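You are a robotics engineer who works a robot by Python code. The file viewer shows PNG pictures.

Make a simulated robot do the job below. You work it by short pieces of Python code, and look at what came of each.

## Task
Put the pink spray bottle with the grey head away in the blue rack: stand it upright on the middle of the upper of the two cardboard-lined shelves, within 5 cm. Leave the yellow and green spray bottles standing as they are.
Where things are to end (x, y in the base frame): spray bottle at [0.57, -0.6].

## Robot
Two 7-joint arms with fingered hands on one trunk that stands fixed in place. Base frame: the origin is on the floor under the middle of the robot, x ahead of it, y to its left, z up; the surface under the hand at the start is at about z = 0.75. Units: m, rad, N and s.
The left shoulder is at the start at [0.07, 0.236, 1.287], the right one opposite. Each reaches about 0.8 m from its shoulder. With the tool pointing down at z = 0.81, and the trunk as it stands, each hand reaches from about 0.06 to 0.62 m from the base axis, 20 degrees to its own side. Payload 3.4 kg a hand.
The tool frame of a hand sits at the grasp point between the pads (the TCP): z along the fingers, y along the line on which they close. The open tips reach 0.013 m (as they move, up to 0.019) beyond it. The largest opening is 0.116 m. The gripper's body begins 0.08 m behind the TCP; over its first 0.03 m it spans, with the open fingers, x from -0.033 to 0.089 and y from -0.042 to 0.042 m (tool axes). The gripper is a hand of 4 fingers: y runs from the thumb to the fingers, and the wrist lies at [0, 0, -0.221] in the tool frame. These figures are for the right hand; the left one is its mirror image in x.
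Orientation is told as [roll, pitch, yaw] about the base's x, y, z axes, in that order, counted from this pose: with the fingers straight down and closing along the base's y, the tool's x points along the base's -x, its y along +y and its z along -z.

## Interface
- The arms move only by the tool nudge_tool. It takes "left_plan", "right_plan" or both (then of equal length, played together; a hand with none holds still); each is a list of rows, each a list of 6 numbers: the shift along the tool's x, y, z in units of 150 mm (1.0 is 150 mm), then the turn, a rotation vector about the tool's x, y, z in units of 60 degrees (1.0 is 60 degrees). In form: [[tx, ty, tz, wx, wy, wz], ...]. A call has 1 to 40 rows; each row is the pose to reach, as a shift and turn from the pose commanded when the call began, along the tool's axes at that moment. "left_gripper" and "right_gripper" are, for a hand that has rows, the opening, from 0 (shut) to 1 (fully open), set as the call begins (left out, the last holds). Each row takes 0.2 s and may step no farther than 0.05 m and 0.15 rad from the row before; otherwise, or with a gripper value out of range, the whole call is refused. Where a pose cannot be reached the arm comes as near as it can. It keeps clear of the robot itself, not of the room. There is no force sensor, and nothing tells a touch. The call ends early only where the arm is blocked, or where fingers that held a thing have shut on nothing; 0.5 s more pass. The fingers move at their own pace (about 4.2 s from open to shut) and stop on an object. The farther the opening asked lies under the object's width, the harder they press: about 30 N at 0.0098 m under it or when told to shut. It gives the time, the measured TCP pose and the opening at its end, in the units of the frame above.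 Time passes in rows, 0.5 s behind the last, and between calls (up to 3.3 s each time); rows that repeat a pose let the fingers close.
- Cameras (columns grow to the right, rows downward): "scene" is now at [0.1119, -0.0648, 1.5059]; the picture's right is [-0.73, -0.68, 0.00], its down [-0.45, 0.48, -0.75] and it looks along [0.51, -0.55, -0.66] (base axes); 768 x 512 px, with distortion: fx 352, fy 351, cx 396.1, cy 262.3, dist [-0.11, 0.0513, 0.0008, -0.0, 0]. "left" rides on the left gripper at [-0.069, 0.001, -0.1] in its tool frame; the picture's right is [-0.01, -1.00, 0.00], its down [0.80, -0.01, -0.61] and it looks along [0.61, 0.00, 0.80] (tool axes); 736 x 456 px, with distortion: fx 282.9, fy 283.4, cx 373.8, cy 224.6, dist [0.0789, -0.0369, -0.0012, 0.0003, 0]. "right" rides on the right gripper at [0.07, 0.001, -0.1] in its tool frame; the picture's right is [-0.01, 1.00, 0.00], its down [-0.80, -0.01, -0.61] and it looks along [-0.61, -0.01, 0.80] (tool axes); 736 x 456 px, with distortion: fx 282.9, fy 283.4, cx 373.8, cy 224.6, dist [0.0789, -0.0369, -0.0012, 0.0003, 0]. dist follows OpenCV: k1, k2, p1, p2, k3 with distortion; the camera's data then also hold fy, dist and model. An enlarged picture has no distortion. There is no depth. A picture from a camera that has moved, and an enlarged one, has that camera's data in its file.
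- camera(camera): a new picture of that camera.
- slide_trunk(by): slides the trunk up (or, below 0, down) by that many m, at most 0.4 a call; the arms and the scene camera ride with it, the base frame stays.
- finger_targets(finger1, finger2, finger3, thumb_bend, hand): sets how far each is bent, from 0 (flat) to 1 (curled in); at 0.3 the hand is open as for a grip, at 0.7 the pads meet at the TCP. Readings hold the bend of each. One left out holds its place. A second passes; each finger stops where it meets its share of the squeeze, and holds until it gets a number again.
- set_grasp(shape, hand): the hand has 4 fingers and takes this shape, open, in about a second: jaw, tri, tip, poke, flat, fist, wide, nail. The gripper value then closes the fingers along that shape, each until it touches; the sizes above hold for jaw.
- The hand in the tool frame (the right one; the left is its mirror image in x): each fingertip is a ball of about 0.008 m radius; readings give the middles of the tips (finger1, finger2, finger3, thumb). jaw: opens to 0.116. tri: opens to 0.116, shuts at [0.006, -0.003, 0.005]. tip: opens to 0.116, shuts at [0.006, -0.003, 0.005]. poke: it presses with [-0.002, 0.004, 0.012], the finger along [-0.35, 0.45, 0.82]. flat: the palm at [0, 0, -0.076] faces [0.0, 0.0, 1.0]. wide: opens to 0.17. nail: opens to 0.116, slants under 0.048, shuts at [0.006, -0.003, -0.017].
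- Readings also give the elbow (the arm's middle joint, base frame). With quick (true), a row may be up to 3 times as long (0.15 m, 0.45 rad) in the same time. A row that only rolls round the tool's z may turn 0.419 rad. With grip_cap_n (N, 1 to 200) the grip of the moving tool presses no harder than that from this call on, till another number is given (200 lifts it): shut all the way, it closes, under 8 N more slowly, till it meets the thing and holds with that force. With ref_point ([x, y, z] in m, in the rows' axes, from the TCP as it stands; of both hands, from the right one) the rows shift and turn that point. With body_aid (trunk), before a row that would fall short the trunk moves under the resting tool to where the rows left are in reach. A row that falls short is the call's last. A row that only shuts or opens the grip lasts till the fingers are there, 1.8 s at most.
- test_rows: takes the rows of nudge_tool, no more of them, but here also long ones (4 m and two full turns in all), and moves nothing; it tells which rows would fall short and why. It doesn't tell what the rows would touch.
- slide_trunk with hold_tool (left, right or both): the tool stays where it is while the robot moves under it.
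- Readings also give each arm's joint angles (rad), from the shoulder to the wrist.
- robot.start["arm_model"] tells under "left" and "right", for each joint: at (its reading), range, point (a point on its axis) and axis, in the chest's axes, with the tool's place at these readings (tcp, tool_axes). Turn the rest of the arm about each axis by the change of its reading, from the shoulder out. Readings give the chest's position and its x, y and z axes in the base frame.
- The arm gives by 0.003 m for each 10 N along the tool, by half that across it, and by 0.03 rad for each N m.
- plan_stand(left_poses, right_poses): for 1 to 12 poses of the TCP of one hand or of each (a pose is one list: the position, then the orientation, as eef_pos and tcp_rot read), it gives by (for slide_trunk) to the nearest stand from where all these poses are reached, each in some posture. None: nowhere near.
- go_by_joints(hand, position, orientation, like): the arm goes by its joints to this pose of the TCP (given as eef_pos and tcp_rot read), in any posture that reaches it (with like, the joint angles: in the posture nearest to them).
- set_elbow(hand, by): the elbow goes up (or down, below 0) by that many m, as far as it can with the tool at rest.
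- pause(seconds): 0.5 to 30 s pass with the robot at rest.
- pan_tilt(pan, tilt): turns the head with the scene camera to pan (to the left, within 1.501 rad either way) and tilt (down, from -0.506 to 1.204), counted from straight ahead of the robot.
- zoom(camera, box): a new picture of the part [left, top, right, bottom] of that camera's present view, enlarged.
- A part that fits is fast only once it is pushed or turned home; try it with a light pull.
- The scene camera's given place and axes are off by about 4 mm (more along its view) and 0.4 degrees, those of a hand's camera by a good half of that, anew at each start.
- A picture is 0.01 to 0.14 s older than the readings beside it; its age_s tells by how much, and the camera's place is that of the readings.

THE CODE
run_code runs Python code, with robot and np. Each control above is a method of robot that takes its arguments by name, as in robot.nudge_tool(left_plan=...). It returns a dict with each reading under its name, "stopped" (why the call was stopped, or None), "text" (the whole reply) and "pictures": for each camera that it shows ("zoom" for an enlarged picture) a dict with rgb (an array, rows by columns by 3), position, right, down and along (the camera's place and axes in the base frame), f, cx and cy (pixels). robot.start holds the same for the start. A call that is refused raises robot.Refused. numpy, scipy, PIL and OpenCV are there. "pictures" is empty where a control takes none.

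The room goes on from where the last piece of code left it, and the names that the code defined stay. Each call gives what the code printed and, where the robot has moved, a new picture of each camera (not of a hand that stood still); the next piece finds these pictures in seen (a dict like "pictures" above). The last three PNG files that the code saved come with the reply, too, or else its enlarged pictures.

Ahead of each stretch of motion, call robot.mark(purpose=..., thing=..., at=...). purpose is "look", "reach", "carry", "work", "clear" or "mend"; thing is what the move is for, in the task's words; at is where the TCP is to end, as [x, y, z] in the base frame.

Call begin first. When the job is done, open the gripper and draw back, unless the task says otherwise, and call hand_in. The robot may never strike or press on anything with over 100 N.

Request:
begin()

```text
The code runs in /workdir/runs/start0.
clock: 0.0
left_eef_pos: [0.4727, -0.0546, 1.3573]
left_tcp_rot: [0.0, 0.001, 0.002]
left_width: 0.1157
left_shape: jaw
left_bend: [0.3, 0.3, 0.3, 0.3]
left_fingertips: [[-0.0191, 0.066, 0.0047], [0.0193, 0.0657, 0.0057], [0.0186, -0.0665, 0.0056], [-0.0186, -0.0656, 0.0051]]
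left_joint angles: [2.225, -0.253, -1.639, 0.517, -1.03, 1.993, -0.702]
left_elbow: [0.2753, 0.1409, 1.4398]
right_eef_pos: [0.4087, -0.4299, 1.3293]
right_tcp_rot: [0.002, -0.001, -0.002]
right_width: 0.116
right_shape: jaw
right_bend: [0.3, 0.3, 0.3, 0.3]
right_fingertips: [[0.0185, 0.0653, 0.0052], [-0.0198, 0.0659, 0.0046], [-0.0193, -0.0656, 0.005], [0.0189, -0.0651, 0.0054]]
right_joint angles: [-0.031, 2.471, 0.063, 1.461, -0.674, 1.663, 1.55]
right_elbow: [0.105, -0.4037, 1.5047]
trunk travel left (down, up): [-0.794, 0.146]
chest position: [0.0029, -0.0019, 1.2874]
chest axes: [[1.0, 0.0002, -0.0024], [-0.0002, 1.0, 0.0017], [0.0024, -0.0017, 1.0]]
head pan, tilt: [-0.819, 0.717]
at 0 s; pictures: scene, right, left
```

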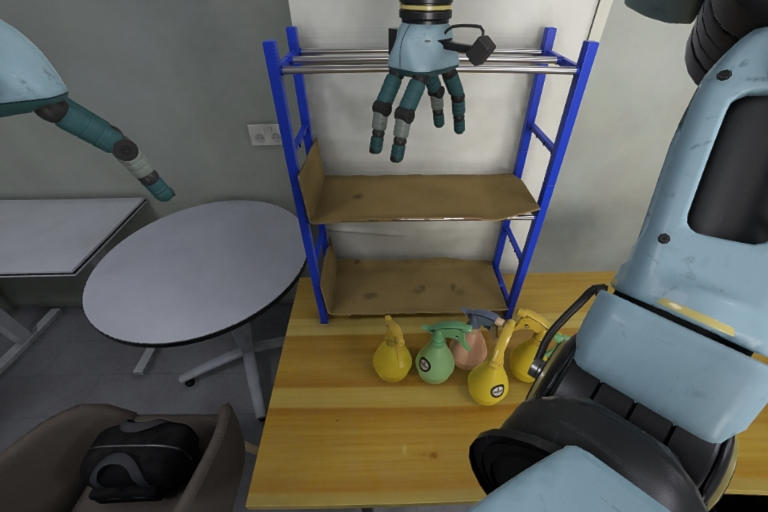

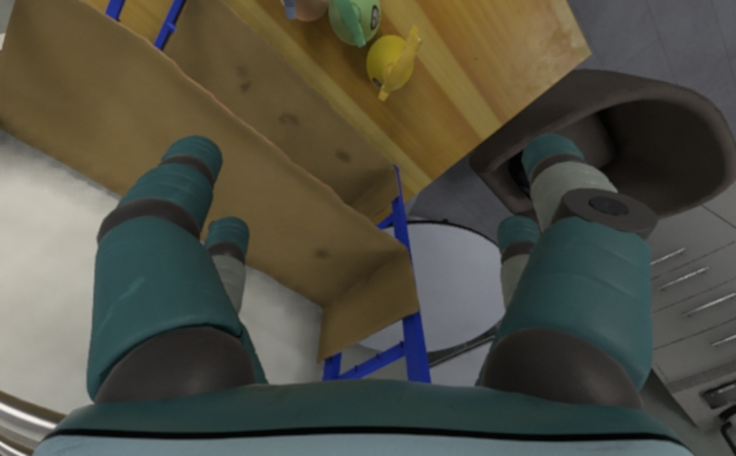

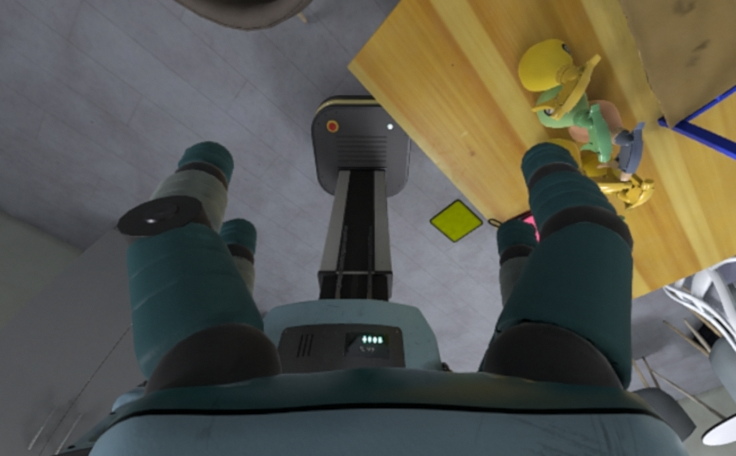

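```python
import json
from PIL import Image
s=robot.start
print(s.keys())
print(s['arm_model'])
for k,p in s['pictures'].items():
    print(k,{a:(b if a!='rgb' else b.shape) for a,b in p.items()})
z1=robot.zoom(camera='scene',box=[360,280,600,440])
z2=robot.zoom(camera='left',box=[480,20,736,240])
z3=robot.zoom(camera='right',box=[250,0,450,124])
print(z1['text'])
for z in (z1,z2,z3):
    print({a:(b if a!='rgb' else b.shape) for a,b in z['pictures']['zoom'].items()})
```

```text
dict_keys(['stopped', 'text', 'clock', 'left_eef_pos', 'left_tcp_rot', 'left_width', 'left_shape', 'left_bend', 'left_fingertips', 'left_joint angles', 'left_elbow', 'right_eef_pos', 'right_tcp_rot', 'right_width', 'right_shape', 'right_bend', 'right_fingertips', 'right_joint angles', 'right_elbow', 'trunk travel left (down, up)', 'chest position', 'chest axes', 'head pan, tilt', 'pictures', 'arm_model'])
{'left': {'at': [2.22547, -0.25377, -1.63799, 0.51697, -1.0294, 1.99229, -0.70232], 'range': [[-1.15192, 2.96706], [-0.40143, 2.56563], [-2.56563, 2.56563], [0.03491, 2.51327], [-2.86234, 2.86234], [-2.00713, 2.00713], [-3.00197, 3.00197]], 'point': [[0.0669, 0.1714, 0.0], [0.0669, 0.2383, -0.0002], [0.1298, 0.2178, 0.0484], [0.272, 0.1422, 0.1558], [0.344, 0.0953, 0.2094], [0.4654, -0.0481, 0.2947], [0.4656, -0.0483, 0.2397]], 'axis': [[0.0, -1.0, 0.0017], [-0.6107, 0.0014, 0.7918], [-0.7665, 0.2501, -0.5916], [0.6227, 0.0636, -0.7799], [-0.5885, 0.6949, -0.4132], [0.7628, 0.6467, 0.0011], [-0.0037, 0.0027, 1.0]], 'slides': [False, False, False, False, False, False, False], 'tcp': [0.4663, -0.0487, 0.0733], 'tool_axes': [[-1.0, -0.001, -0.0037], [-0.001, 1.0, -0.0027], [0.0037, -0.0027, -1.0]]}, 'right': {'at': [-0.03072, 2.47208, 0.06213, 1.46067, -0.67422, 1.66295, 1.55003], 'range': [[-1.15192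, 2.96706], [-0.40143, 2.56563], [-2.56563, 2.56563], [0.03491, 2.51327], [-2.86234, 2.86234], [-2.00713, 2.00713], [-3.00197, 3.00197]], 'point': [[0.0669, -0.167, 0.0005], [0.0669, -0.2339, 0.0007], [0.0687, -0.2847, 0.0651], [0.1016, -0.4018, 0.2156], [0.1957, -0.4216, 0.2473], [0.4011, -0.4256, 0.2672], [0.4014, -0.4258, 0.2122]], 'axis': [[0.0, -1.0, 0.0017], [-0.9996, 0.0001, 0.0283], [0.0222, -0.6193, 0.7848], [-0.0445, 0.7836, 0.6196], [0.9951, -0.0197, 0.0965], [0.0201, 0.9998, -0.0023], [0.0044, -0.0024, -1.0]], 'slides': [False, False, False, False, False, False, False], 'tcp': [0.4021, -0.4262, 0.0458], 'tool_axes': [[-1.0, -0.0007, -0.0044], [-0.0006, 1.0, -0.0024], [0.0044, -0.0024, -1.0]]}}
scene {'position': array([ 0.1119, -0.0648,  1.5059]), 'right': array([-7.296e-01, -6.839e-01,  6.000e-04]), 'down': array([-0.4514,  0.4809, -0.7516]), 'along': array([ 0.5138, -0.5487, -0.6596]), 'f': 352.0, 'cx': 396.1, 'cy': 262.3, 'fy': 351.0, 'dist': array([-0.11  ,  0.0513,  0.0008, -0.    ,  0.    ]), 'model': 'radial', 'age_s': 0.122, 'rgb': (512, 768, 3)}
right {'position': array([ 0.3381, -0.4316,  1.4295]), 'right': array([6.9e-03, 1.0e+00, 5.0e-04]), 'down': array([ 0.7946, -0.0058,  0.6072]), 'along': array([ 0.6071, -0.0038, -0.7946]), 'f': 282.9, 'cx': 373.8, 'cy': 224.6, 'fy': 283.4, 'dist': array([ 0.0789, -0.0369, -0.0012,  0.0003,  0.    ]), 'model': 'radial', 'age_s': 0.114, 'rgb': (456, 736, 3)}
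left {'position': array([ 0.5402, -0.0525,  1.4572]), 'right': array([ 9.000e-03, -9.999e-01, -9.000e-04]), 'down': array([-0.7941, -0.0077,  0.6077]), 'along': array([-0.6077, -0.0048, -0.7941]), 'f': 282.9, 'cx': 373.8, 'cy': 224.6, 'fy': 283.4, 'dist': array([ 0.0789, -0.0369, -0.0012,  0.0003,  0.    ]), 'model': 'radial', 'age_s': 0.118, 'rgb': (456, 736, 3)}
3.02 times; it has an f, cx and cy of its own
{'position': array([ 0.1119, -0.0648,  1.5059]), 'right': array([-7.296e-01, -6.839e-01,  6.000e-04]), 'down': array([-0.4514,  0.4809, -0.7516]), 'along': array([ 0.5138, -0.5487, -0.6596]), 'f': 1063.5, 'cx': 116.0, 'cy': -53.9, 'age_s': 0.122, 'rgb': (512, 768, 3)}
{'position': array([ 0.5402, -0.0525,  1.4572]), 'right': array([ 9.000e-03, -9.999e-01, -9.000e-04]), 'down': array([-0.7941, -0.0077,  0.6077]), 'along': array([-0.6077, -0.0048, -0.7941]), 'f': 588.5, 'cx': -114.3, 'cy': 422.3, 'age_s': 0.118, 'rgb': (454, 736, 3)}
{'position': array([ 0.3381, -0.4316,  1.4295]), 'right': array([6.9e-03, 1.0e+00, 5.0e-04]), 'down': array([ 0.7946, -0.0058,  0.6072]), 'along': array([ 0.6071, -0.0038, -0.7946]), 'f': 1060.6, 'cx': 454.5, 'cy': 816.7, 'age_s': 0.114, 'rgb': (454, 736, 3)}
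at 0 s; pictures: 002_zoom.png, 003_zoom.png, 004_zoom.png
```

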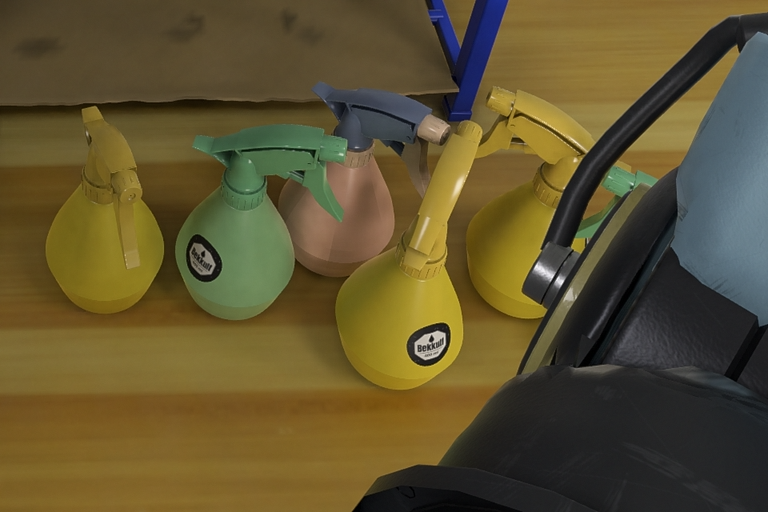

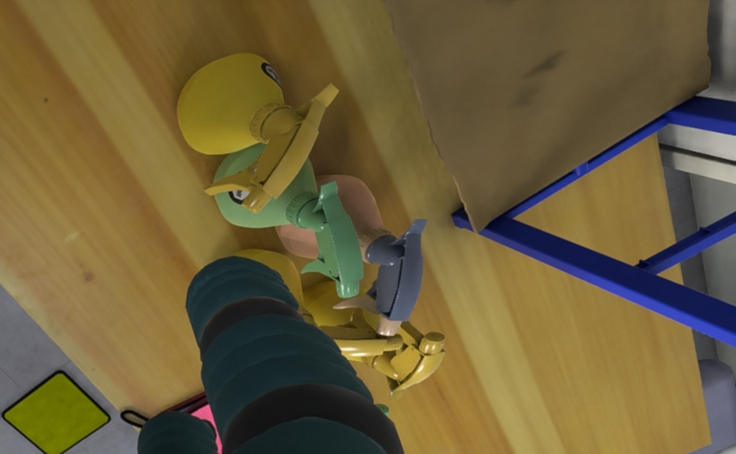

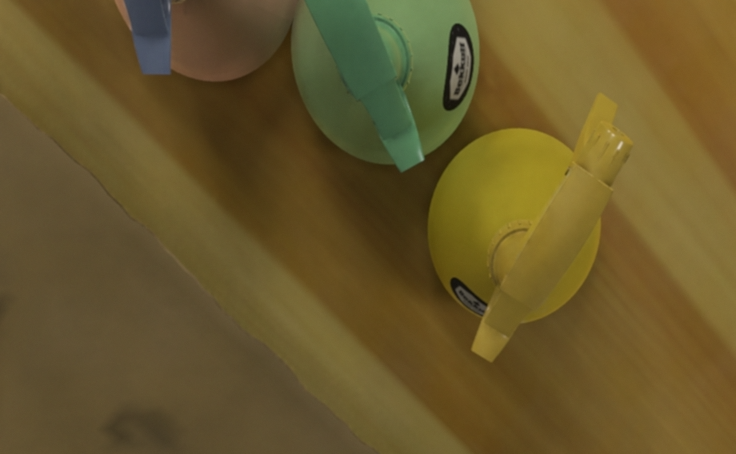

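```python
import cv2
from scipy.spatial.transform import Rotation as Rot
def ray(p,u,v):
    if 'dist' in p:
        K=np.array([[p['f'],0,p['cx']],[0,p['fy'],p['cy']],[0,0,1]])
        x,y=cv2.undistortPointsIter(np.array([[[u,v]]],float),K,np.array(p['dist']),None,None,(3,100,1e-9))[0,0]
    else:
        x=(u-p['cx'])/p['f'];y=(v-p['cy'])/p['f']
    d=p['along']+x*p['right']+y*p['down']
    return np.array(p['position']),d/np.linalg.norm(d)
def onz(p,u,v,z):
    o,d=ray(p,u,v);return o+d*(z-o[2])/d[2]
def tri(*obs):
    A=np.zeros((3,3));b=np.zeros(3);rs=[ray(*o) for o in obs]
    for o,d in rs:
        M=np.eye(3)-np.outer(d,d);A+=M;b+=M@o
    X=np.linalg.solve(A,b)
    return X.round(4),[round(float(np.linalg.norm(np.cross(X-o,d))),4) for o,d in rs]
def proj(p,X):
    X=np.atleast_2d(X)-p['position']
    c=np.stack([X@p['right'],X@p['down'],X@p['along']],1)
    K=np.array([[p['f'],0,p['cx']],[0,p.get('fy',p['f']),p['cy']],[0,0,1]])
    return cv2.projectPoints(c,np.zeros(3),np.zeros(3),K,np.array(p.get('dist',np.zeros(5))))[0][:,0]
S0=s['pictures']['scene'];L0=s['pictures']['left'];R0=s['pictures']['right']
Z1,Z2,Z3=[z['pictures']['zoom'] for z in (z1,z2,z3)]
def zoom(c,b): return robot.zoom(camera=c,box=b)['pictures']['zoom']
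Z4=zoom('scene',[430,295,550,375])
Z5=zoom('left',[550,105,680,205])
Z6=zoom('right',[260,0,380,74])
```

```text
at 0 s; pictures: 005_zoom.png, 006_zoom.png, 007_zoom.png
```

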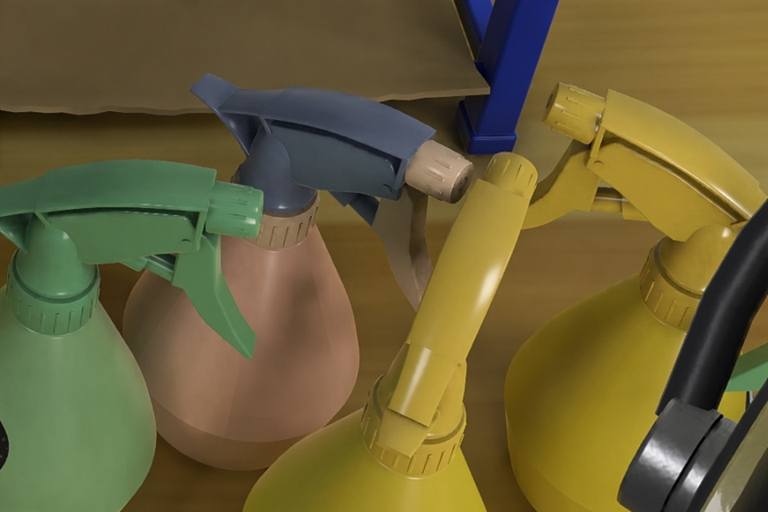

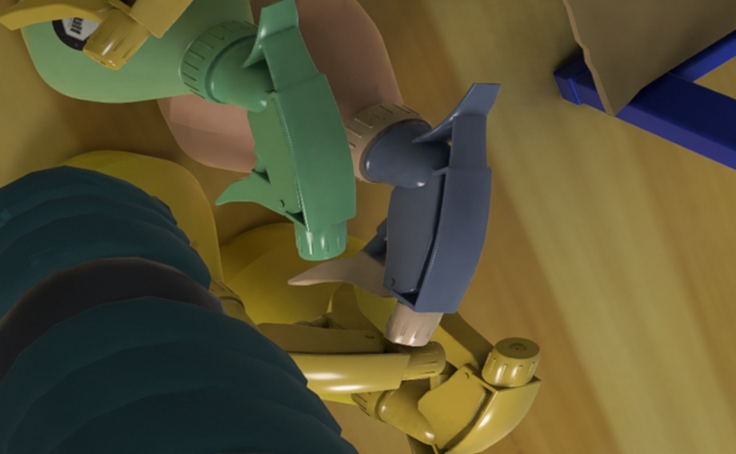

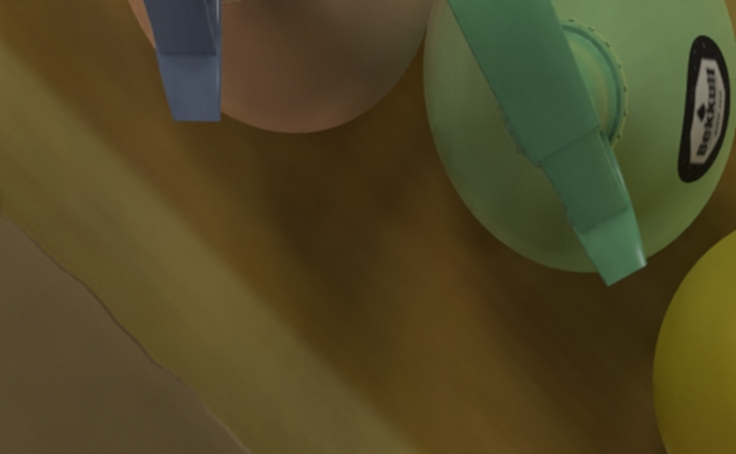

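```python
np.set_printoptions(precision=4,suppress=True)
print('pink tail',tri((Z4,199,81),(Z5,486,84),(Z6,198,121)))
print('pink tail',tri((Z4,199,81),(Z6,198,121)))
print('pink tail',tri((Z5,486,84),(Z6,198,121)))
print('pink tail',tri((Z4,199,81),(Z5,486,84)))
print('pink nozzle tip',tri((Z4,461,183),(Z5,407,342)))
print('pink head front top',tri((Z4,424,143),(Z5,436,311)))
print('pink trigger tip',tri((Z4,417,309),(Z5,290,281)))
print('pink collar top centre',tri((Z4,279,195),(Z5,392,150)))
print('green nozzle',tri((Z4,261,213),(Z5,322,254)))
print('green tail',tri((Z1,196,143),(Z5,279,5),(Z6,627,275)))
print('green trig',tri((Z4,251,356),(Z5,217,202)))
print('yel2 nozzle',tri((Z4,514,162),(Z5,443,358)))
print('yel3 nozzle',tri((Z4,552,105),(Z5,518,348)))
print('yel1 tail',tri((Z1,90,109),(Z2,334,88),(Z3,482,356)))
print('yel1 nozzle',tri((Z1,129,194),(Z2,252,208),(Z3,617,136)))
print('rack foot',tri((Z4,470,153),(Z5,560,97)))
Z7=zoom('scene',[250,0,620,246])
Z8=zoom('scene',[280,130,560,330])
Z9=zoom('right',[0,0,450,400])
```

```text
pink tail (array([ 0.3612, -0.5508,  0.9077]), [0.0019, 0.0007, 0.0023])
pink tail (array([ 0.3607, -0.5501,  0.9086]), [0.002, 0.002])
pink tail (array([ 0.3601, -0.5526,  0.9054]), [0.0012, 0.0012])
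pink tail (array([ 0.3623, -0.5492,  0.909 ]), [0.0006, 0.0006])
pink nozzle tip (array([ 0.2604, -0.5472,  0.9412]), [0.0017, 0.0017])
pink head front top (array([ 0.277 , -0.5499,  0.9443]), [0.0009, 0.0009])
pink trigger tip (array([ 0.2586, -0.5368,  0.8798]), [0.0008, 0.0008])
pink collar top centre (array([ 0.3226, -0.5506,  0.8778]), [0.0017, 0.0017])
green nozzle (array([ 0.3014, -0.4907,  0.9411]), [0.001, 0.001])
green tail (array([ 0.3923, -0.4491,  0.9084]), [0.0017, 0.0014, 0.0011])
green trig (array([ 0.2934, -0.491 ,  0.8685]), [0.0008, 0.0008])
yel2 nozzle (array([ 0.2523, -0.5678,  0.9405]), [0.0018, 0.0018])
yel3 nozzle (array([ 0.2559, -0.6016,  0.9375]), [0.0016, 0.0016])
yel1 tail (array([ 0.468 , -0.4191,  0.9082]), [0.001, 0.0004, 0.0009])
yel1 nozzle (array([ 0.3808, -0.3678,  0.9414]), [0.0025, 0.0016, 0.0023])
rack foot (array([ 0.3114, -0.7124,  0.7706]), [0.0039, 0.0039])
at 0 s; pictures: 008_zoom.png, 009_zoom.png, 010_zoom.png
```

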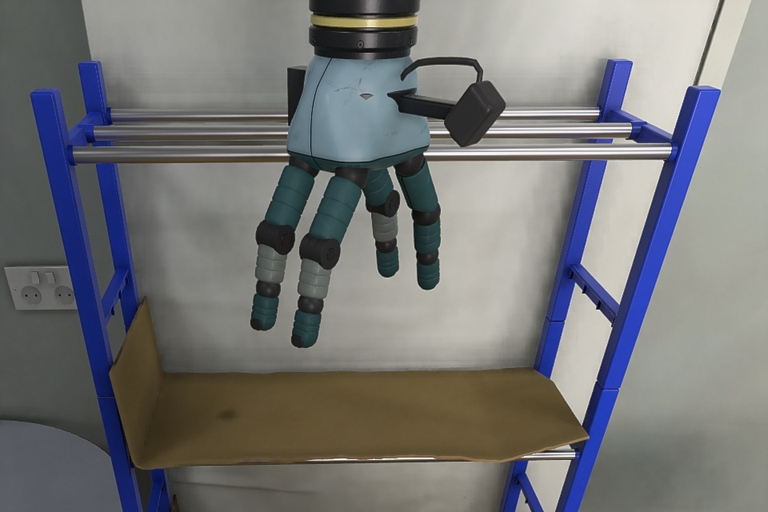

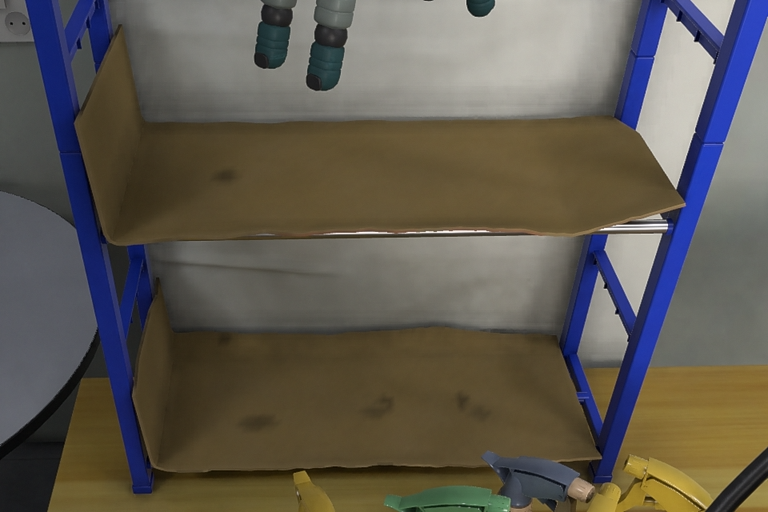

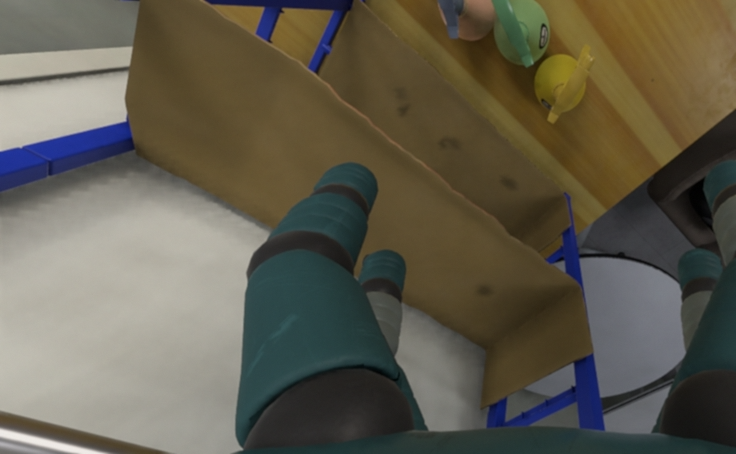

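```python
print('spot upper',tri((Z8,225,176),(Z9,485,290)))
print('upper back-left corner',tri((Z8,143,123),(Z9,486,349)))
print('upper flap back top',tri((Z8,121,26),(Z9,481,408)))
print('upper flap front top',tri((Z8,76,122),(Z9,591,352)))
print('upper front left',tri((Z8,113,243),(Z9,580,283)))
print('upper back right',tri((Z8,614,117),(Z9,136,152)))
print('upper back right2',tri((Z8,638,133),(Z9,126,100)))
print('post joint back right',tri((Z8,641,56),(Z9,42,158)))
print('lower spot1',tri((Z8,258,422),(Z9,509,183)))
print('lower spot2',tri((Z8,380,406),(Z9,449,143)))
print('lower spot3',tri((Z8,472,407),(Z9,402,102)))
print('lower front right',tri((Z8,601,458),(Z2,477,233)))
print('table corner',tri((S0,246,507),(L0,348,66),(R0,591,55)))
for n,uv in dict(footL=(142,493),footR=(601,482)).items(): print(n,onz(Z8,*uv,0.75))
Z10=zoom('scene',[300,185,560,245])
Z11=zoom('right',[0,330,200,456])
Z12=zoom('scene',[480,270,620,400])
```

```text
spot upper (array([ 0.6574, -0.518 ,  1.0891]), [0.0009, 0.0009])
upper back-left corner (array([ 0.8002, -0.5337,  1.0868]), [0.0002, 0.0002])
upper flap back top (array([ 0.8044, -0.5273,  1.1887]), [0.001, 0.001])
upper flap front top (array([ 0.6554, -0.3755,  1.1986]), [0.0003, 0.0003])
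upper front left (array([ 0.6409, -0.3792,  1.0928]), [0.0006, 0.0006])
upper back right (array([ 0.4492, -0.8616,  1.0952]), [0.002, 0.002])
upper back right2 (array([ 0.3949, -0.7978,  1.1223]), [0.0031, 0.0031])
post joint back right (array([ 0.428 , -0.8404,  1.1729]), [0.003, 0.003])
lower spot1 (array([ 0.6178, -0.5037,  0.7995]), [0.0011, 0.0011])
lower spot2 (array([ 0.5334, -0.615 ,  0.8008]), [0.002, 0.002])
lower spot3 (array([ 0.4597, -0.6891,  0.796 ]), [0.0014, 0.0014])
lower front right (array([ 0.3136, -0.7162,  0.8026]), [0.0012, 0.0012])
table corner (array([0.4307, 0.0045, 0.751 ]), [0.0012, 0.0014, 0.0009])
footL [ 0.6701 -0.3732  0.75  ]
footR [ 0.3105 -0.7318  0.75  ]
at 0 s; pictures: 011_zoom.png, 012_zoom.png, 013_zoom.png
```

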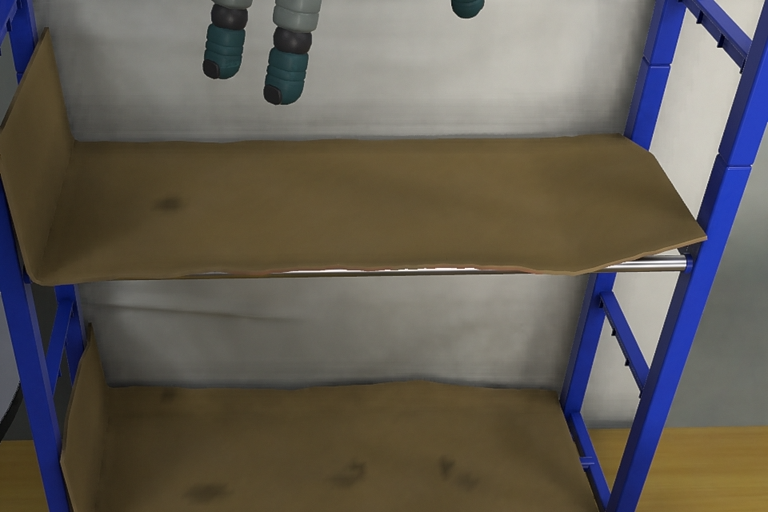

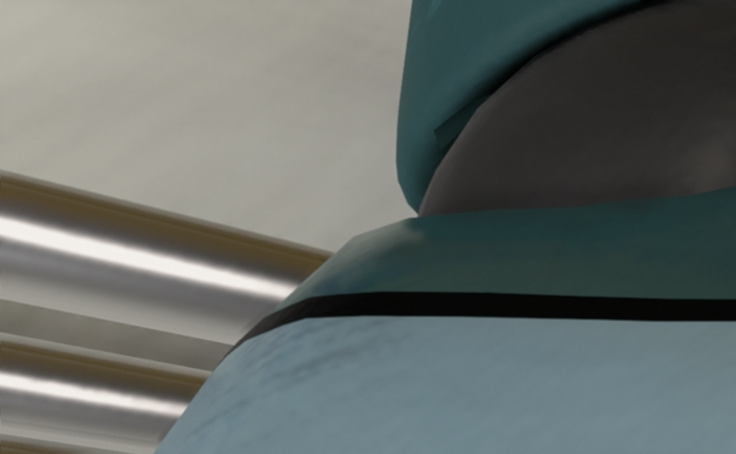

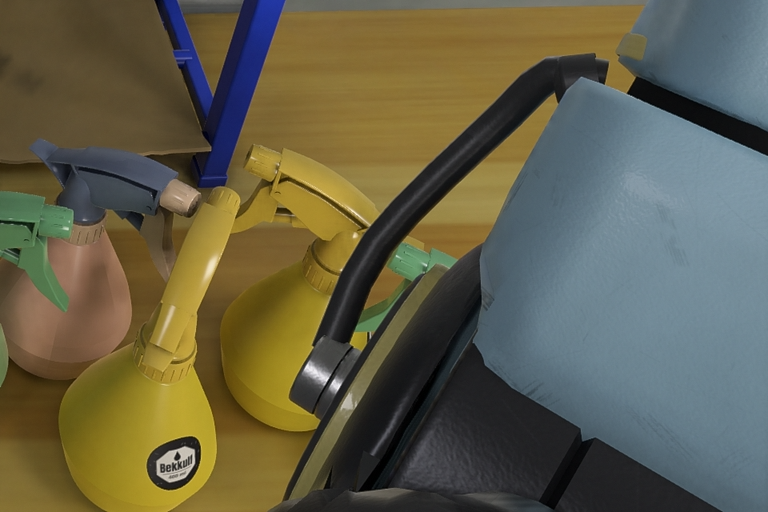

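```python
nn=np.array([0.683,-0.7304,0]);uu=np.array([0.7304,0.683,0])
def onplane(p,u,v,n,c):
    o,d=ray(p,u,v);n=np.array(n);return o+d*(c-n@o)/(n@d)
def nu(X): return np.array([X@nn,X@uu,X[2]]).round(4)
for uv in [(75,155),(250,153),(500,152),(670,151)]:
    print('top bar',[nu(onplane(Z7,*uv,nn,c)) for c in (0.735,0.75)])
for uv in [(0,237),(250,295)]:
    print('top bar R',[nu(onplane(Z11,*uv,nn,c)) for c in (0.72,0.735,0.75)])
for uv in [(615,265),(685,263),(350,273)]:
    print('shelf bar',[nu(onplane(Z10,*uv,nn,c)) for c in (0.735,0.75)])
for uv in [(40,283),(200,273),(380,268),(575,272),(80,141),(350,138),(620,135)]:
    print('shelf edge',nu(onz(Z10,*uv,1.09)))
for uv in [(215,5),(310,70),(400,148),(500,225),(570,278),(136,152),(260,222),(450,328)]:
    print('shelf edge R',nu(onz(Z9,*uv,1.09)))
print('green2 nozzle',onz(Z12,397,258,0.94))
print('yel2 tail',onz(Z4,399,451,0.908),'collar',onz(Z4,414,405,0.878))
print('yel3 collar',onz(Z12,332,258,0.878))
print('green collar',onz(Z4,54,272,0.878),'yel1 collar',onz(Z1,103,178,0.878),'pink collar',onz(Z4,277,190,0.878))
print('pink profile')
for n,uv,y in [('tail',(191,89),-0.545),('cover lip rear',(245,113),-0.539),('lip mid',(320,127),-0.538),('lip front',(395,158),-0.538),('top near rear',(222,106),-0.54),('top far mid',(320,88),-0.559),('top far front',(436,129),-0.558),('top near front',(412,155),-0.538),('side low rear',(296,182),-0.541),('side low front',(396,198),-0.54),('cone top',(265,130),-0.545),('collar top near',(278,218),-0.536),('collar low near',(278,249),-0.536)]:
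    print(n,onplane(Z4,*uv,[0,1,0],y))
print('corners',tri((Z4,436,129),(Z5,457,312)),tri((Z4,412,155),(Z5,415,310)),tri((Z4,396,198),(Z5,384,288)),tri((Z4,386,186),(Z5,393,282)))
print('yel1 head width',np.linalg.norm(onz(Z3,573,165,0.945)-onz(Z3,613,187,0.945)),np.linalg.norm(onz(Z3,500,287,0.925)-onz(Z3,533,305,0.925)))
print('yel1 body',onz(Z3,428,225,0.79),onz(Z3,601,228,0.79))
print('pink body',onz(Z4,122,345,0.79),onz(Z4,359,355,0.79))
print('table edges',[nu(onz(S0,*uv,0.75)) for uv in [(246,507),(470,502),(298,280),(270,400)]])
```

```text
top bar [array([0.735 , 0.2192, 1.38  ]), array([0.75  , 0.2237, 1.3769])]
top bar [array([0.735 , 0.0802, 1.3815]), array([0.75  , 0.0812, 1.3784])]
top bar [array([ 0.735 , -0.1178,  1.3824]), array([ 0.75  , -0.1216,  1.3793])]
top bar [array([ 0.735 , -0.2521,  1.3832]), array([ 0.75  , -0.2592,  1.3802])]
top bar R [array([ 0.72  , -0.0654,  1.39  ]), array([ 0.735 , -0.0669,  1.3866]), array([ 0.75  , -0.0685,  1.3832])]
top bar R [array([ 0.72  , -0.0419,  1.3902]), array([ 0.735 , -0.0414,  1.3868]), array([ 0.75  , -0.0409,  1.3834])]
shelf bar [array([ 0.735 , -0.2017,  1.0952]), array([ 0.75  , -0.2076,  1.0851])]
shelf bar [array([ 0.735 , -0.2515,  1.097 ]), array([ 0.75  , -0.2586,  1.087 ])]
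shelf bar [array([ 0.735 , -0.0117,  1.088 ]), array([ 0.75  , -0.0129,  1.0778])]
shelf edge [0.7192 0.2093 1.09  ]
shelf edge [0.7319 0.0965 1.09  ]
shelf edge [ 0.7385 -0.0335  1.09  ]
shelf edge [ 0.7337 -0.1737  1.09  ]
shelf edge [0.9332 0.213  1.09  ]
shelf edge [ 0.9394 -0.0217  1.09  ]
shelf edge [ 0.9455 -0.2589  1.09  ]
shelf edge R [ 0.7397 -0.2435  1.09  ]
shelf edge R [ 0.7295 -0.1689  1.09  ]
shelf edge R [ 0.7327 -0.0725  1.09  ]
shelf edge R [0.7267 0.0656 1.09  ]
shelf edge R [0.7201 0.1933 1.09  ]
shelf edge R [ 0.9432 -0.2662  1.09  ]
shelf edge R [ 0.9408 -0.1435  1.09  ]
shelf edge R [0.9326 0.1406 1.09  ]
green2 nozzle [ 0.1648 -0.5877  0.94  ]
yel2 tail [ 0.2285 -0.4662  0.908 ] collar [ 0.2399 -0.5049  0.878 ]
yel3 collar [ 0.1981 -0.6192  0.878 ]
green collar [ 0.3608 -0.4653  0.878 ] yel1 collar [ 0.4354 -0.3968  0.878 ] pink collar [ 0.3238 -0.5498  0.878 ]
pink profile
tail [ 0.3629 -0.545   0.907 ]
cover lip rear [ 0.3373 -0.539   0.9193]
lip mid [ 0.3088 -0.538   0.9357]
lip front [ 0.2809 -0.538   0.9426]
top near rear [ 0.347  -0.54    0.9145]
top far mid [ 0.321  -0.559   0.9287]
top far front [ 0.2774 -0.558   0.9429]
top near front [ 0.2758 -0.538   0.9484]
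side low rear [ 0.3138 -0.541   0.8992]
side low front [ 0.2775 -0.54    0.9226]
cone top [ 0.3313 -0.545   0.9097]
collar top near [ 0.315  -0.536   0.8823]
collar low near [ 0.3123 -0.536   0.8667]
corners (array([ 0.2771, -0.5578,  0.9451]), [0.0013, 0.0013]) (array([ 0.2771, -0.5419,  0.9441]), [0.0001, 0.0001]) (array([ 0.2775, -0.5405,  0.9238]), [0.0011, 0.0011]) (array([ 0.2819, -0.5402,  0.9267]), [0.0011, 0.0011])
yel1 head width 0.017947134460230232 0.016286130561549705
yel1 body [ 0.4304 -0.446   0.79  ] [ 0.4325 -0.3539  0.79  ]
pink body [ 0.355  -0.5122  0.79  ] [ 0.2851 -0.5715  0.79  ]
table edges [array([0.2899, 0.3178, 0.75  ]), array([ 0.3013, -0.1016,  0.75  ]), array([0.9012, 0.3424, 0.75  ]), array([0.5048, 0.3267, 0.75  ])]
at 0 s; pictures: none, as the robot has not moved
```

```python
from scipy.spatial.transform import Slerp
from scipy.interpolate import PchipInterpolator
D0=np.diag([-1.,1,-1])
def Rm(rpy): return Rot.from_euler('xyz',rpy).as_matrix()@D0
def Rd(pitch=0,yaw=0,roll=0): return Rm(np.radians([roll,pitch,yaw]))
cur=dict(p=np.array(s['right_eef_pos']),R=Rm(s['right_tcp_rot']))
def rows(poses):
    out=[]
    for p,R in poses:
        t=cur['R'].T@(np.array(p)-cur['p'])/0.15
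        w=Rot.from_matrix(cur['R'].T@R).as_rotvec()/np.radians(60)
        out.append([float(x) for x in np.r_[t,w]])
    return out
W=[([0.308,-0.55,1.02],Rd()),([0.308,-0.55,0.925],Rd()),([0.32,-0.555,1.15],Rd()),([0.50,-0.27,1.15],Rd()),([0.50,-0.27,0.925],Rd()),([0.49,-0.27,0.92],Rd(-45)),([0.51,-0.27,0.895],Rd(-85)),([0.50,-0.30,1.15],Rd(-85,-10)),([0.45,-0.48,1.26],Rd(-85,-47)),([0.565,-0.6,1.26],Rd(-85,-47)),([0.565,-0.6,1.235],Rd(-85,-47)),([0.46,-0.49,1.24],Rd(-85,-47))]
r=robot.test_rows(right_plan=rows(W));print(r['text']);print([k for k in r])
am=s['arm_model']['right']
def fk(q,ch=s):
    P=np.array(am['point'],float);A=np.array(am['axis'],float);t=np.array(am['tcp'],float);T=np.array(am['tool_axes'],float).T
    for i in range(7):
        M=Rot.from_rotvec(A[i]/np.linalg.norm(A[i])*(q[i]-am['at'][i])).as_matrix()
        P[i+1:]=(P[i+1:]-P[i])@M.T+P[i];A[i+1:]=A[i+1:]@M.T;t=M@(t-P[i])+P[i];T=M@T
    C=np.array(ch['chest axes']).T;c=np.array(ch['chest position'])
    return P@C.T+c,C@t+c,C@T
print(fk(s['right_joint angles']))
```

```text
right hand would fall short: row 6, 7, 8, 9, 10, 11, 12 (row 6: joint 5 at its end (1 is at the shoulder); short by 0.001 m and 0.052 rad; another posture of the arm reaches the last pose; with body_aid the robot looks for a place from which the rows are in reach)
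right fingertips at the last pose, as now bent (base frame): [[0.509, -0.447, 1.221], [0.511, -0.449, 1.259], [0.415, -0.539, 1.259], [0.412, -0.537, 1.222]]
['stopped', 'text', 'right hand would fall short', 'right fingertips at the last pose, as now bent (base frame)', 'pictures']
(array([[ 0.0698, -0.1689,  1.2875],
       [ 0.0698, -0.2358,  1.2875],
       [ 0.0718, -0.2868,  1.3518],
       [ 0.1052, -0.4043,  1.5019],
       [ 0.1993, -0.424 ,  1.5333],
       [ 0.4048, -0.4279,  1.5527],
       [ 0.405 , -0.4279,  1.4977]]), array([ 0.4053, -0.4278,  1.3313]), array([[-1.    , -0.0017,  0.002 ],
       [-0.0018,  1.    ,  0.0006],
       [-0.002 ,  0.0006, -1.    ]]))
at 0 s; pictures: scene
```

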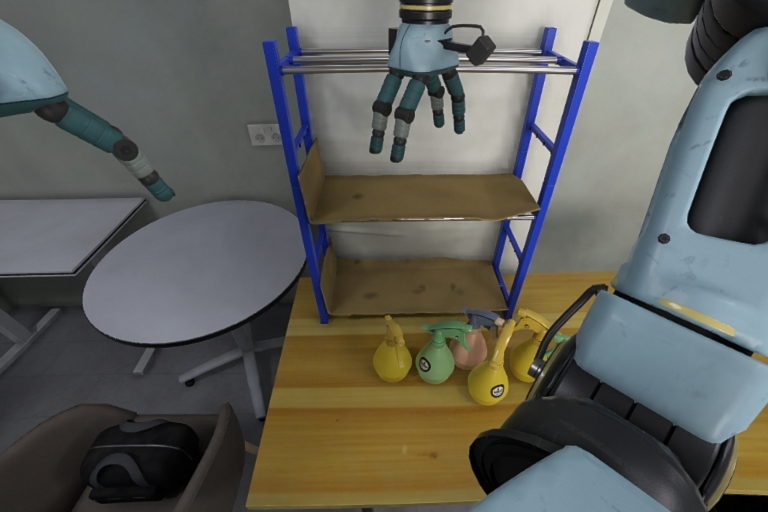

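```python
lo,hi=np.array(am['range']).T
def fkJ(q,dz=0):
    P=np.array(am['point'],float);A=np.array(am['axis'],float);t=np.array(am['tcp'],float);T=np.array(am['tool_axes'],float).T
    for i in range(7):
        M=Rot.from_rotvec(A[i]/np.linalg.norm(A[i])*(q[i]-am['at'][i])).as_matrix()
        P[i+1:]=(P[i+1:]-P[i])@M.T+P[i];A[i+1:]=A[i+1:]@M.T;t=M@(t-P[i])+P[i];T=M@T
    C=np.array(s['chest axes']).T;c=np.array(s['chest position'])+[0,0,dz]
    P=P@C.T+c;A=A@C.T;t=C@t+c;T=C@T
    return P,t,T,np.vstack([np.cross(A,t-P).T,A.T])
def track(q,p,R,dz=0):
    q=np.array(q,float)
    for k in range(200):
        P,t,T,J=fkJ(q,dz)
        e=np.r_[np.array(p)-t,Rot.from_matrix(R@T.T).as_rotvec()]
        if np.linalg.norm(e)<1e-4:break
        e=e/max(1,np.linalg.norm(e[:3])/0.01,np.linalg.norm(e[3:])/0.04)
        q+=J.T@np.linalg.solve(J@J.T+1e-5*np.eye(6),e)
    return q,P
def sim(W,q=None,dz=0):
    q=s['right_joint angles'] if q is None else q
    for p,R in W:
        q,P=track(q,p,R,dz);print(np.array(p),q.round(2),'elb',P[3].round(2),'LIM' if ((q<lo)|(q>hi)).any() else '')
sim(W)
def plan(x,y,yaw):
    h=np.array([np.cos(np.radians(yaw)),np.sin(np.radians(yaw)),0]);b=np.array([x,y,0.])
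    Z=lambda z:np.array([0,0,z])
    return [([0.308,-0.55,1.02],Rd()),([0.308,-0.55,0.925],Rd()),([0.32,-0.555,1.15],Rd()),(b-0.015*h+Z(1.15),Rd(0,yaw)),(b-0.015*h+Z(0.925),Rd(0,yaw)),(b-0.025*h+Z(0.92),Rd(-45,yaw)),(b-0.005*h+Z(0.895),Rd(-83,yaw)),(b+[-0.01,-0.03,1.15],Rd(-83,(yaw*2-47)/3)),([0.45,-0.48,1.26],Rd(-83,-47)),([0.565,-0.6,1.26],Rd(-83,-47)),([0.565,-0.6,1.235],Rd(-83,-47)),([0.46,-0.49,1.24],Rd(-83,-47))]
for a in [(0.52,-0.27,-25),(0.47,-0.24,0),(0.52,-0.27,25),(0.5,-0.25,-45),(0.3,-0.3,45)]:
    print(a);Wp=plan(*a);sim(Wp);print(robot.test_rows(right_plan=rows(Wp))['right hand would fall short'])
```

```text
[ 0.308 -0.55   1.02 ] [ 0.24  2.09 -0.84  1.84 -1.13  0.95  1.41] elb [ 0.06 -0.48  1.41] 
[ 0.308 -0.55   0.925] [ 0.09  1.86 -0.83  1.73 -1.32  0.82  1.49] elb [ 0.08 -0.5   1.35] 
[ 0.32  -0.555  1.15 ] [ 0.34  2.25 -0.65  1.75 -0.96  1.28  1.32] elb [ 0.04 -0.46  1.44] 
[ 0.5  -0.27  1.15] [-0.6   2.62  0.39  1.62 -0.71  1.16  1.97] elb [ 0.23 -0.36  1.47] LIM
[ 0.5   -0.27   0.925] [-1.12  2.7   0.33  1.54 -0.84  0.67  2.04] elb [ 0.31 -0.34  1.37] LIM
[ 0.49 -0.27  0.92] [-1.23  3.59 -0.36  2.09 -0.18 -0.94  2.23] elb [ 0.32 -0.13  1.35] LIM
[ 0.51  -0.27   0.895] [-1.82  3.46 -0.39  1.65  0.35 -1.67  1.97] elb [ 0.32 -0.16  1.2 ] LIM
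[ 0.5  -0.3   1.15] [-0.83  3.68 -0.26  2.47  0.29 -1.44  2.14] elb [ 0.26 -0.1   1.43] LIM
[ 0.45 -0.48  1.26] [-0.51  3.64 -0.54  2.48  0.46 -0.83  1.99] elb [ 0.21 -0.12  1.49] LIM
[ 0.565 -0.6    1.26 ] [-0.82  3.23 -0.75  1.82  0.33 -0.66  1.92] elb [ 0.28 -0.23  1.46] LIM
[ 0.565 -0.6    1.235] [-0.88  3.22 -0.73  1.81  0.36 -0.71  1.92] elb [ 0.29 -0.23  1.45] LIM
[ 0.46 -0.49  1.24] [-0.61  3.57 -0.55  2.42  0.47 -0.89  1.99] elb [ 0.24 -0.14  1.48] LIM
(0.52, -0.27, -25)
[ 0.308 -0.55   1.02 ] [ 0.24  2.09 -0.84  1.84 -1.13  0.95  1.41] elb [ 0.06 -0.48  1.41] 
[ 0.308 -0.55   0.925] [ 0.09  1.86 -0.83  1.73 -1.32  0.82  1.49] elb [ 0.08 -0.5   1.35] 
[ 0.32  -0.555  1.15 ] [ 0.34  2.25 -0.65  1.75 -0.96  1.28  1.32] elb [ 0.04 -0.46  1.44] 
[ 0.5064 -0.2637  1.15  ] [-0.6   2.69  0.34  1.59 -0.62  1.13  2.36] elb [ 0.23 -0.35  1.48] LIM
[ 0.5064 -0.2637  0.925 ] [-1.12  2.77  0.29  1.51 -0.73  0.65  2.42] elb [ 0.31 -0.33  1.37] LIM
[ 0.4973 -0.2594  0.92  ] [-1.4   4.13 -0.61  2.02  0.03 -0.47  2.95] elb [ 0.23 -0.02  1.29] LIM
[ 0.5155 -0.2679  0.895 ] [-2.15  4.06 -1.03  1.59  1.35 -0.96  2.04] elb [ 0.22 -0.03  1.17] LIM
[ 0.51 -0.3   1.15] [-1.59  4.58 -1.17  2.33  0.72 -0.4   2.65] elb [0.13 0.03 1.28] LIM
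[ 0.45 -0.48  1.26] [-1.22  4.11 -1.23  2.47 -0.05 -0.64  3.  ] elb [ 0.24 -0.03  1.34] LIM
[ 0.565 -0.6    1.26 ] [-1.32  3.55 -1.31  1.82 -0.08 -0.54  2.94] elb [ 0.33 -0.15  1.34] LIM
[ 0.565 -0.6    1.235] [-1.4   3.55 -1.32  1.81  0.01 -0.56  2.93] elb [ 0.33 -0.15  1.32] LIM
[ 0.46 -0.49  1.24] [-1.32  4.06 -1.24  2.42  0.05 -0.65  2.98] elb [ 0.25 -0.04  1.33] LIM
row 6, 7, 8, 9, 10, 11, 12 (row 6: joint 5, 7 at its end (1 is at the shoulder); short by 0.004 m and 0.14 rad; another posture of the arm reaches the last pose; with body_aid the robot looks for a place from which the rows are in reach)
(0.47, -0.24, 0)
[ 0.308 -0.55   1.02 ] [ 0.24  2.09 -0.84  1.84 -1.13  0.95  1.41] elb [ 0.06 -0.48  1.41] 
[ 0.308 -0.55   0.925] [ 0.09  1.86 -0.83  1.73 -1.32  0.82  1.49] elb [ 0.08 -0.5   1.35] 
[ 0.32  -0.555  1.15 ] [ 0.34  2.25 -0.65  1.75 -0.96  1.28  1.32] elb [ 0.04 -0.46  1.44] 
[ 0.455 -0.24   1.15 ] [-0.47  2.62  0.38  1.85 -0.71  1.1   2.09] elb [ 0.2  -0.36  1.49] LIM
[ 0.455 -0.24   0.925] [-1.03  2.77  0.28  1.77 -0.92  0.55  2.23] elb [ 0.3  -0.33  1.4 ] LIM
[ 0.445 -0.24   0.92 ] [-1.25  3.81 -0.32  2.24 -0.03 -1.03  2.32] elb [ 0.29 -0.07  1.33] LIM
[ 0.465 -0.24   0.895] [-1.86  3.66 -0.43  1.79  0.54 -1.71  2.06] elb [ 0.3  -0.11  1.19] LIM
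[ 0.46 -0.27  1.15] [-0.63  3.86  0.04  2.6   0.6  -1.29  2.14] elb [ 0.21 -0.06  1.44] LIM
[ 0.45 -0.48  1.26] [-0.48  3.64 -0.54  2.47  0.43 -0.77  1.99] elb [ 0.21 -0.12  1.5 ] LIM
[ 0.565 -0.6    1.26 ] [-0.8   3.23 -0.75  1.82  0.31 -0.61  1.92] elb [ 0.28 -0.23  1.46] LIM
[ 0.565 -0.6    1.235] [-0.86  3.21 -0.73  1.81  0.34 -0.67  1.92] elb [ 0.29 -0.24  1.45] LIM
[ 0.46 -0.49  1.24] [-0.58  3.57 -0.56  2.42  0.44 -0.84  1.99] elb [ 0.23 -0.14  1.49] LIM
row 6, 7, 8, 9, 10, 11, 12 (row 6: joint 5, 7 at its end (1 is at the shoulder); short by 0.002 m and 0.122 rad; another posture of the arm reaches the last pose; with body_aid the robot looks for a place from which the rows are in reach)
(0.52, -0.27, 25)
[ 0.308 -0.55   1.02 ] [ 0.24  2.09 -0.84  1.84 -1.13  0.95  1.41] elb [ 0.06 -0.48  1.41] 
[ 0.308 -0.55   0.925] [ 0.09  1.86 -0.83  1.73 -1.32  0.82  1.49] elb [ 0.08 -0.5   1.35] 
[ 0.32  -0.555  1.15 ] [ 0.34  2.25 -0.65  1.75 -0.96  1.28  1.32] elb [ 0.04 -0.46  1.44] 
[ 0.5064 -0.2763  1.15  ] [-0.64  2.57  0.45  1.59 -0.77  1.2   1.54] elb [ 0.23 -0.37  1.46] LIM
[ 0.5064 -0.2763  0.925 ] [-1.16  2.65  0.39  1.51 -0.91  0.72  1.61] elb [ 0.31 -0.35  1.36] LIM
[ 0.4973 -0.2806  0.92  ] [-1.1   2.8  -0.16  1.95 -0.85 -0.74  1.63] elb [ 0.31 -0.33  1.38] LIM
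[ 0.5155 -0.2721  0.895 ] [-1.71  2.62  0.1   1.51 -0.95 -1.46  1.5 ] elb [ 0.3  -0.37  1.23] LIM
[ 0.51 -0.3   1.15] [-0.58  2.55 -0.16  2.43 -0.43 -1.29  1.22] elb [ 0.22 -0.39  1.46] 
[ 0.45 -0.48  1.26] [-0.08  2.7  -0.29  2.47  0.51 -1.24  1.  ] elb [ 0.12 -0.36  1.53] LIM
[ 0.565 -0.6    1.26 ] [-0.41  2.54 -0.28  1.82  0.41 -0.89  0.93] elb [ 0.18 -0.4   1.48] 
[ 0.565 -0.6    1.235] [-0.47  2.51 -0.26  1.81  0.36 -0.94  0.97] elb [ 0.19 -0.4   1.47] 
[ 0.46 -0.49  1.24] [-0.18  2.64 -0.29  2.42  0.45 -1.27  1.03] elb [ 0.14 -0.37  1.51] LIM
row 9, 10, 11, 12 (row 9: the arm would meet the robot's body; short by 0.187 m and 0.75 rad; another posture of the arm reaches the last pose; with body_aid the robot looks for a place from which the rows are in reach)
(0.5, -0.25, -45)
[ 0.308 -0.55   1.02 ] [ 0.24  2.09 -0.84  1.84 -1.13  0.95  1.41] elb [ 0.06 -0.48  1.41] 
[ 0.308 -0.55   0.925] [ 0.09  1.86 -0.83  1.73 -1.32  0.82  1.49] elb [ 0.08 -0.5   1.35] 
[ 0.32  -0.555  1.15 ] [ 0.34  2.25 -0.65  1.75 -0.96  1.28  1.32] elb [ 0.04 -0.46  1.44] 
[ 0.4894 -0.2394  1.15  ] [-0.53  2.78  0.3   1.68 -0.53  1.07  2.72] elb [ 0.22 -0.33  1.5 ] LIM
[ 0.4894 -0.2394  0.925 ] [-1.07  2.87  0.23  1.61 -0.65  0.57  2.8 ] elb [ 0.32 -0.3   1.39] LIM
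[ 0.4823 -0.2323  0.92  ] [-1.32  4.27 -0.55  1.89 -0.34  0.01  3.66] elb [0.2  0.01 1.3 ] LIM
[ 0.4965 -0.2465  0.895 ] [-2.67  4.18 -1.81  1.41 -0.63  0.7   4.41] elb [ 0.15 -0.01  1.15] LIM
[ 0.49 -0.28  1.15] [-2.45  4.71 -2.06  2.22 -0.79  0.22  4.2 ] elb [0.1  0.04 1.28] LIM
[ 0.45 -0.48  1.26] [-1.49  4.15 -1.49  2.47 -3.31  0.65  6.37] elb [ 0.24 -0.02  1.3 ] LIM
[ 0.565 -0.6    1.26 ] [-1.5   3.57 -1.5   1.82 -3.33  0.56  6.37] elb [ 0.33 -0.15  1.3 ] LIM
[ 0.565 -0.6    1.235] [-1.58  3.57 -1.5   1.81 -3.24  0.56  6.35] elb [ 0.33 -0.15  1.28] LIM
[ 0.46 -0.49  1.24] [-1.57  4.09 -1.49  2.42 -3.21  0.66  6.36] elb [ 0.25 -0.03  1.28] LIM
row 5, 6, 7, 8, 9, 10, 11, 12 (row 5: joint 2, 7 at its end (1 is at the shoulder); short by 0.068 m and 0.017 rad; another posture of the arm reaches the last pose; with body_aid the robot looks for a place from which the rows are in reach)
(0.3, -0.3, 45)
[ 0.308 -0.55   1.02 ] [ 0.24  2.09 -0.84  1.84 -1.13  0.95  1.41] elb [ 0.06 -0.48  1.41] 
[ 0.308 -0.55   0.925] [ 0.09  1.86 -0.83  1.73 -1.32  0.82  1.49] elb [ 0.08 -0.5   1.35] 
[ 0.32  -0.555  1.15 ] [ 0.34  2.25 -0.65  1.75 -0.96  1.28  1.32] elb [ 0.04 -0.46  1.44] 
[ 0.2894 -0.3106  1.15  ] [ 0.38  2.27 -0.22  2.47 -0.96  1.23  1.36] elb [ 0.03 -0.45  1.46] 
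[ 0.2894 -0.3106  0.925 ] [-0.64  2.   -0.06  2.37 -1.88  0.82  1.84] elb [ 0.16 -0.48  1.36] 
[ 0.2823 -0.3177  0.92  ] [ 0.45  1.9  -1.57  2.24 -2.48 -0.23  1.79] elb [ 0.04 -0.5   1.34] 
[ 0.2965 -0.3035  0.895 ] [ 0.48  1.41 -1.9   1.65 -2.27 -1.18  1.5 ] elb [ 0.09 -0.5   1.22] 
[ 0.29 -0.33  1.15] [ 0.48  2.48 -1.81  2.7  -1.92 -1.04  1.42] elb [-0.03 -0.43  1.46] LIM
[ 0.45 -0.48  1.26] [ 0.52  1.82 -0.58  2.47  0.22 -1.56  0.2 ] elb [ 0.07 -0.5   1.34] 
[ 0.565 -0.6    1.26 ] [ 0.55  1.43 -0.47  1.82  0.08 -1.15 -0.18] elb [ 0.12 -0.5   1.26] 
[ 0.565 -0.6    1.235] [ 0.5   1.43 -0.49  1.81  0.03 -1.14 -0.1 ] elb [ 0.12 -0.5   1.25] 
[ 0.46 -0.49  1.24] [ 0.44  1.8  -0.58  2.42  0.15 -1.53  0.24] elb [ 0.07 -0.51  1.34] 
row 5, 8, 9, 10 (row 5: joint 4 at its end (1 is at the shoulder); short by 0.181 m and 0.0 rad; another posture of the arm reaches the last pose; with body_aid the robot looks for a place from which the rows are in reach)
at 0 s; pictures: scene
```

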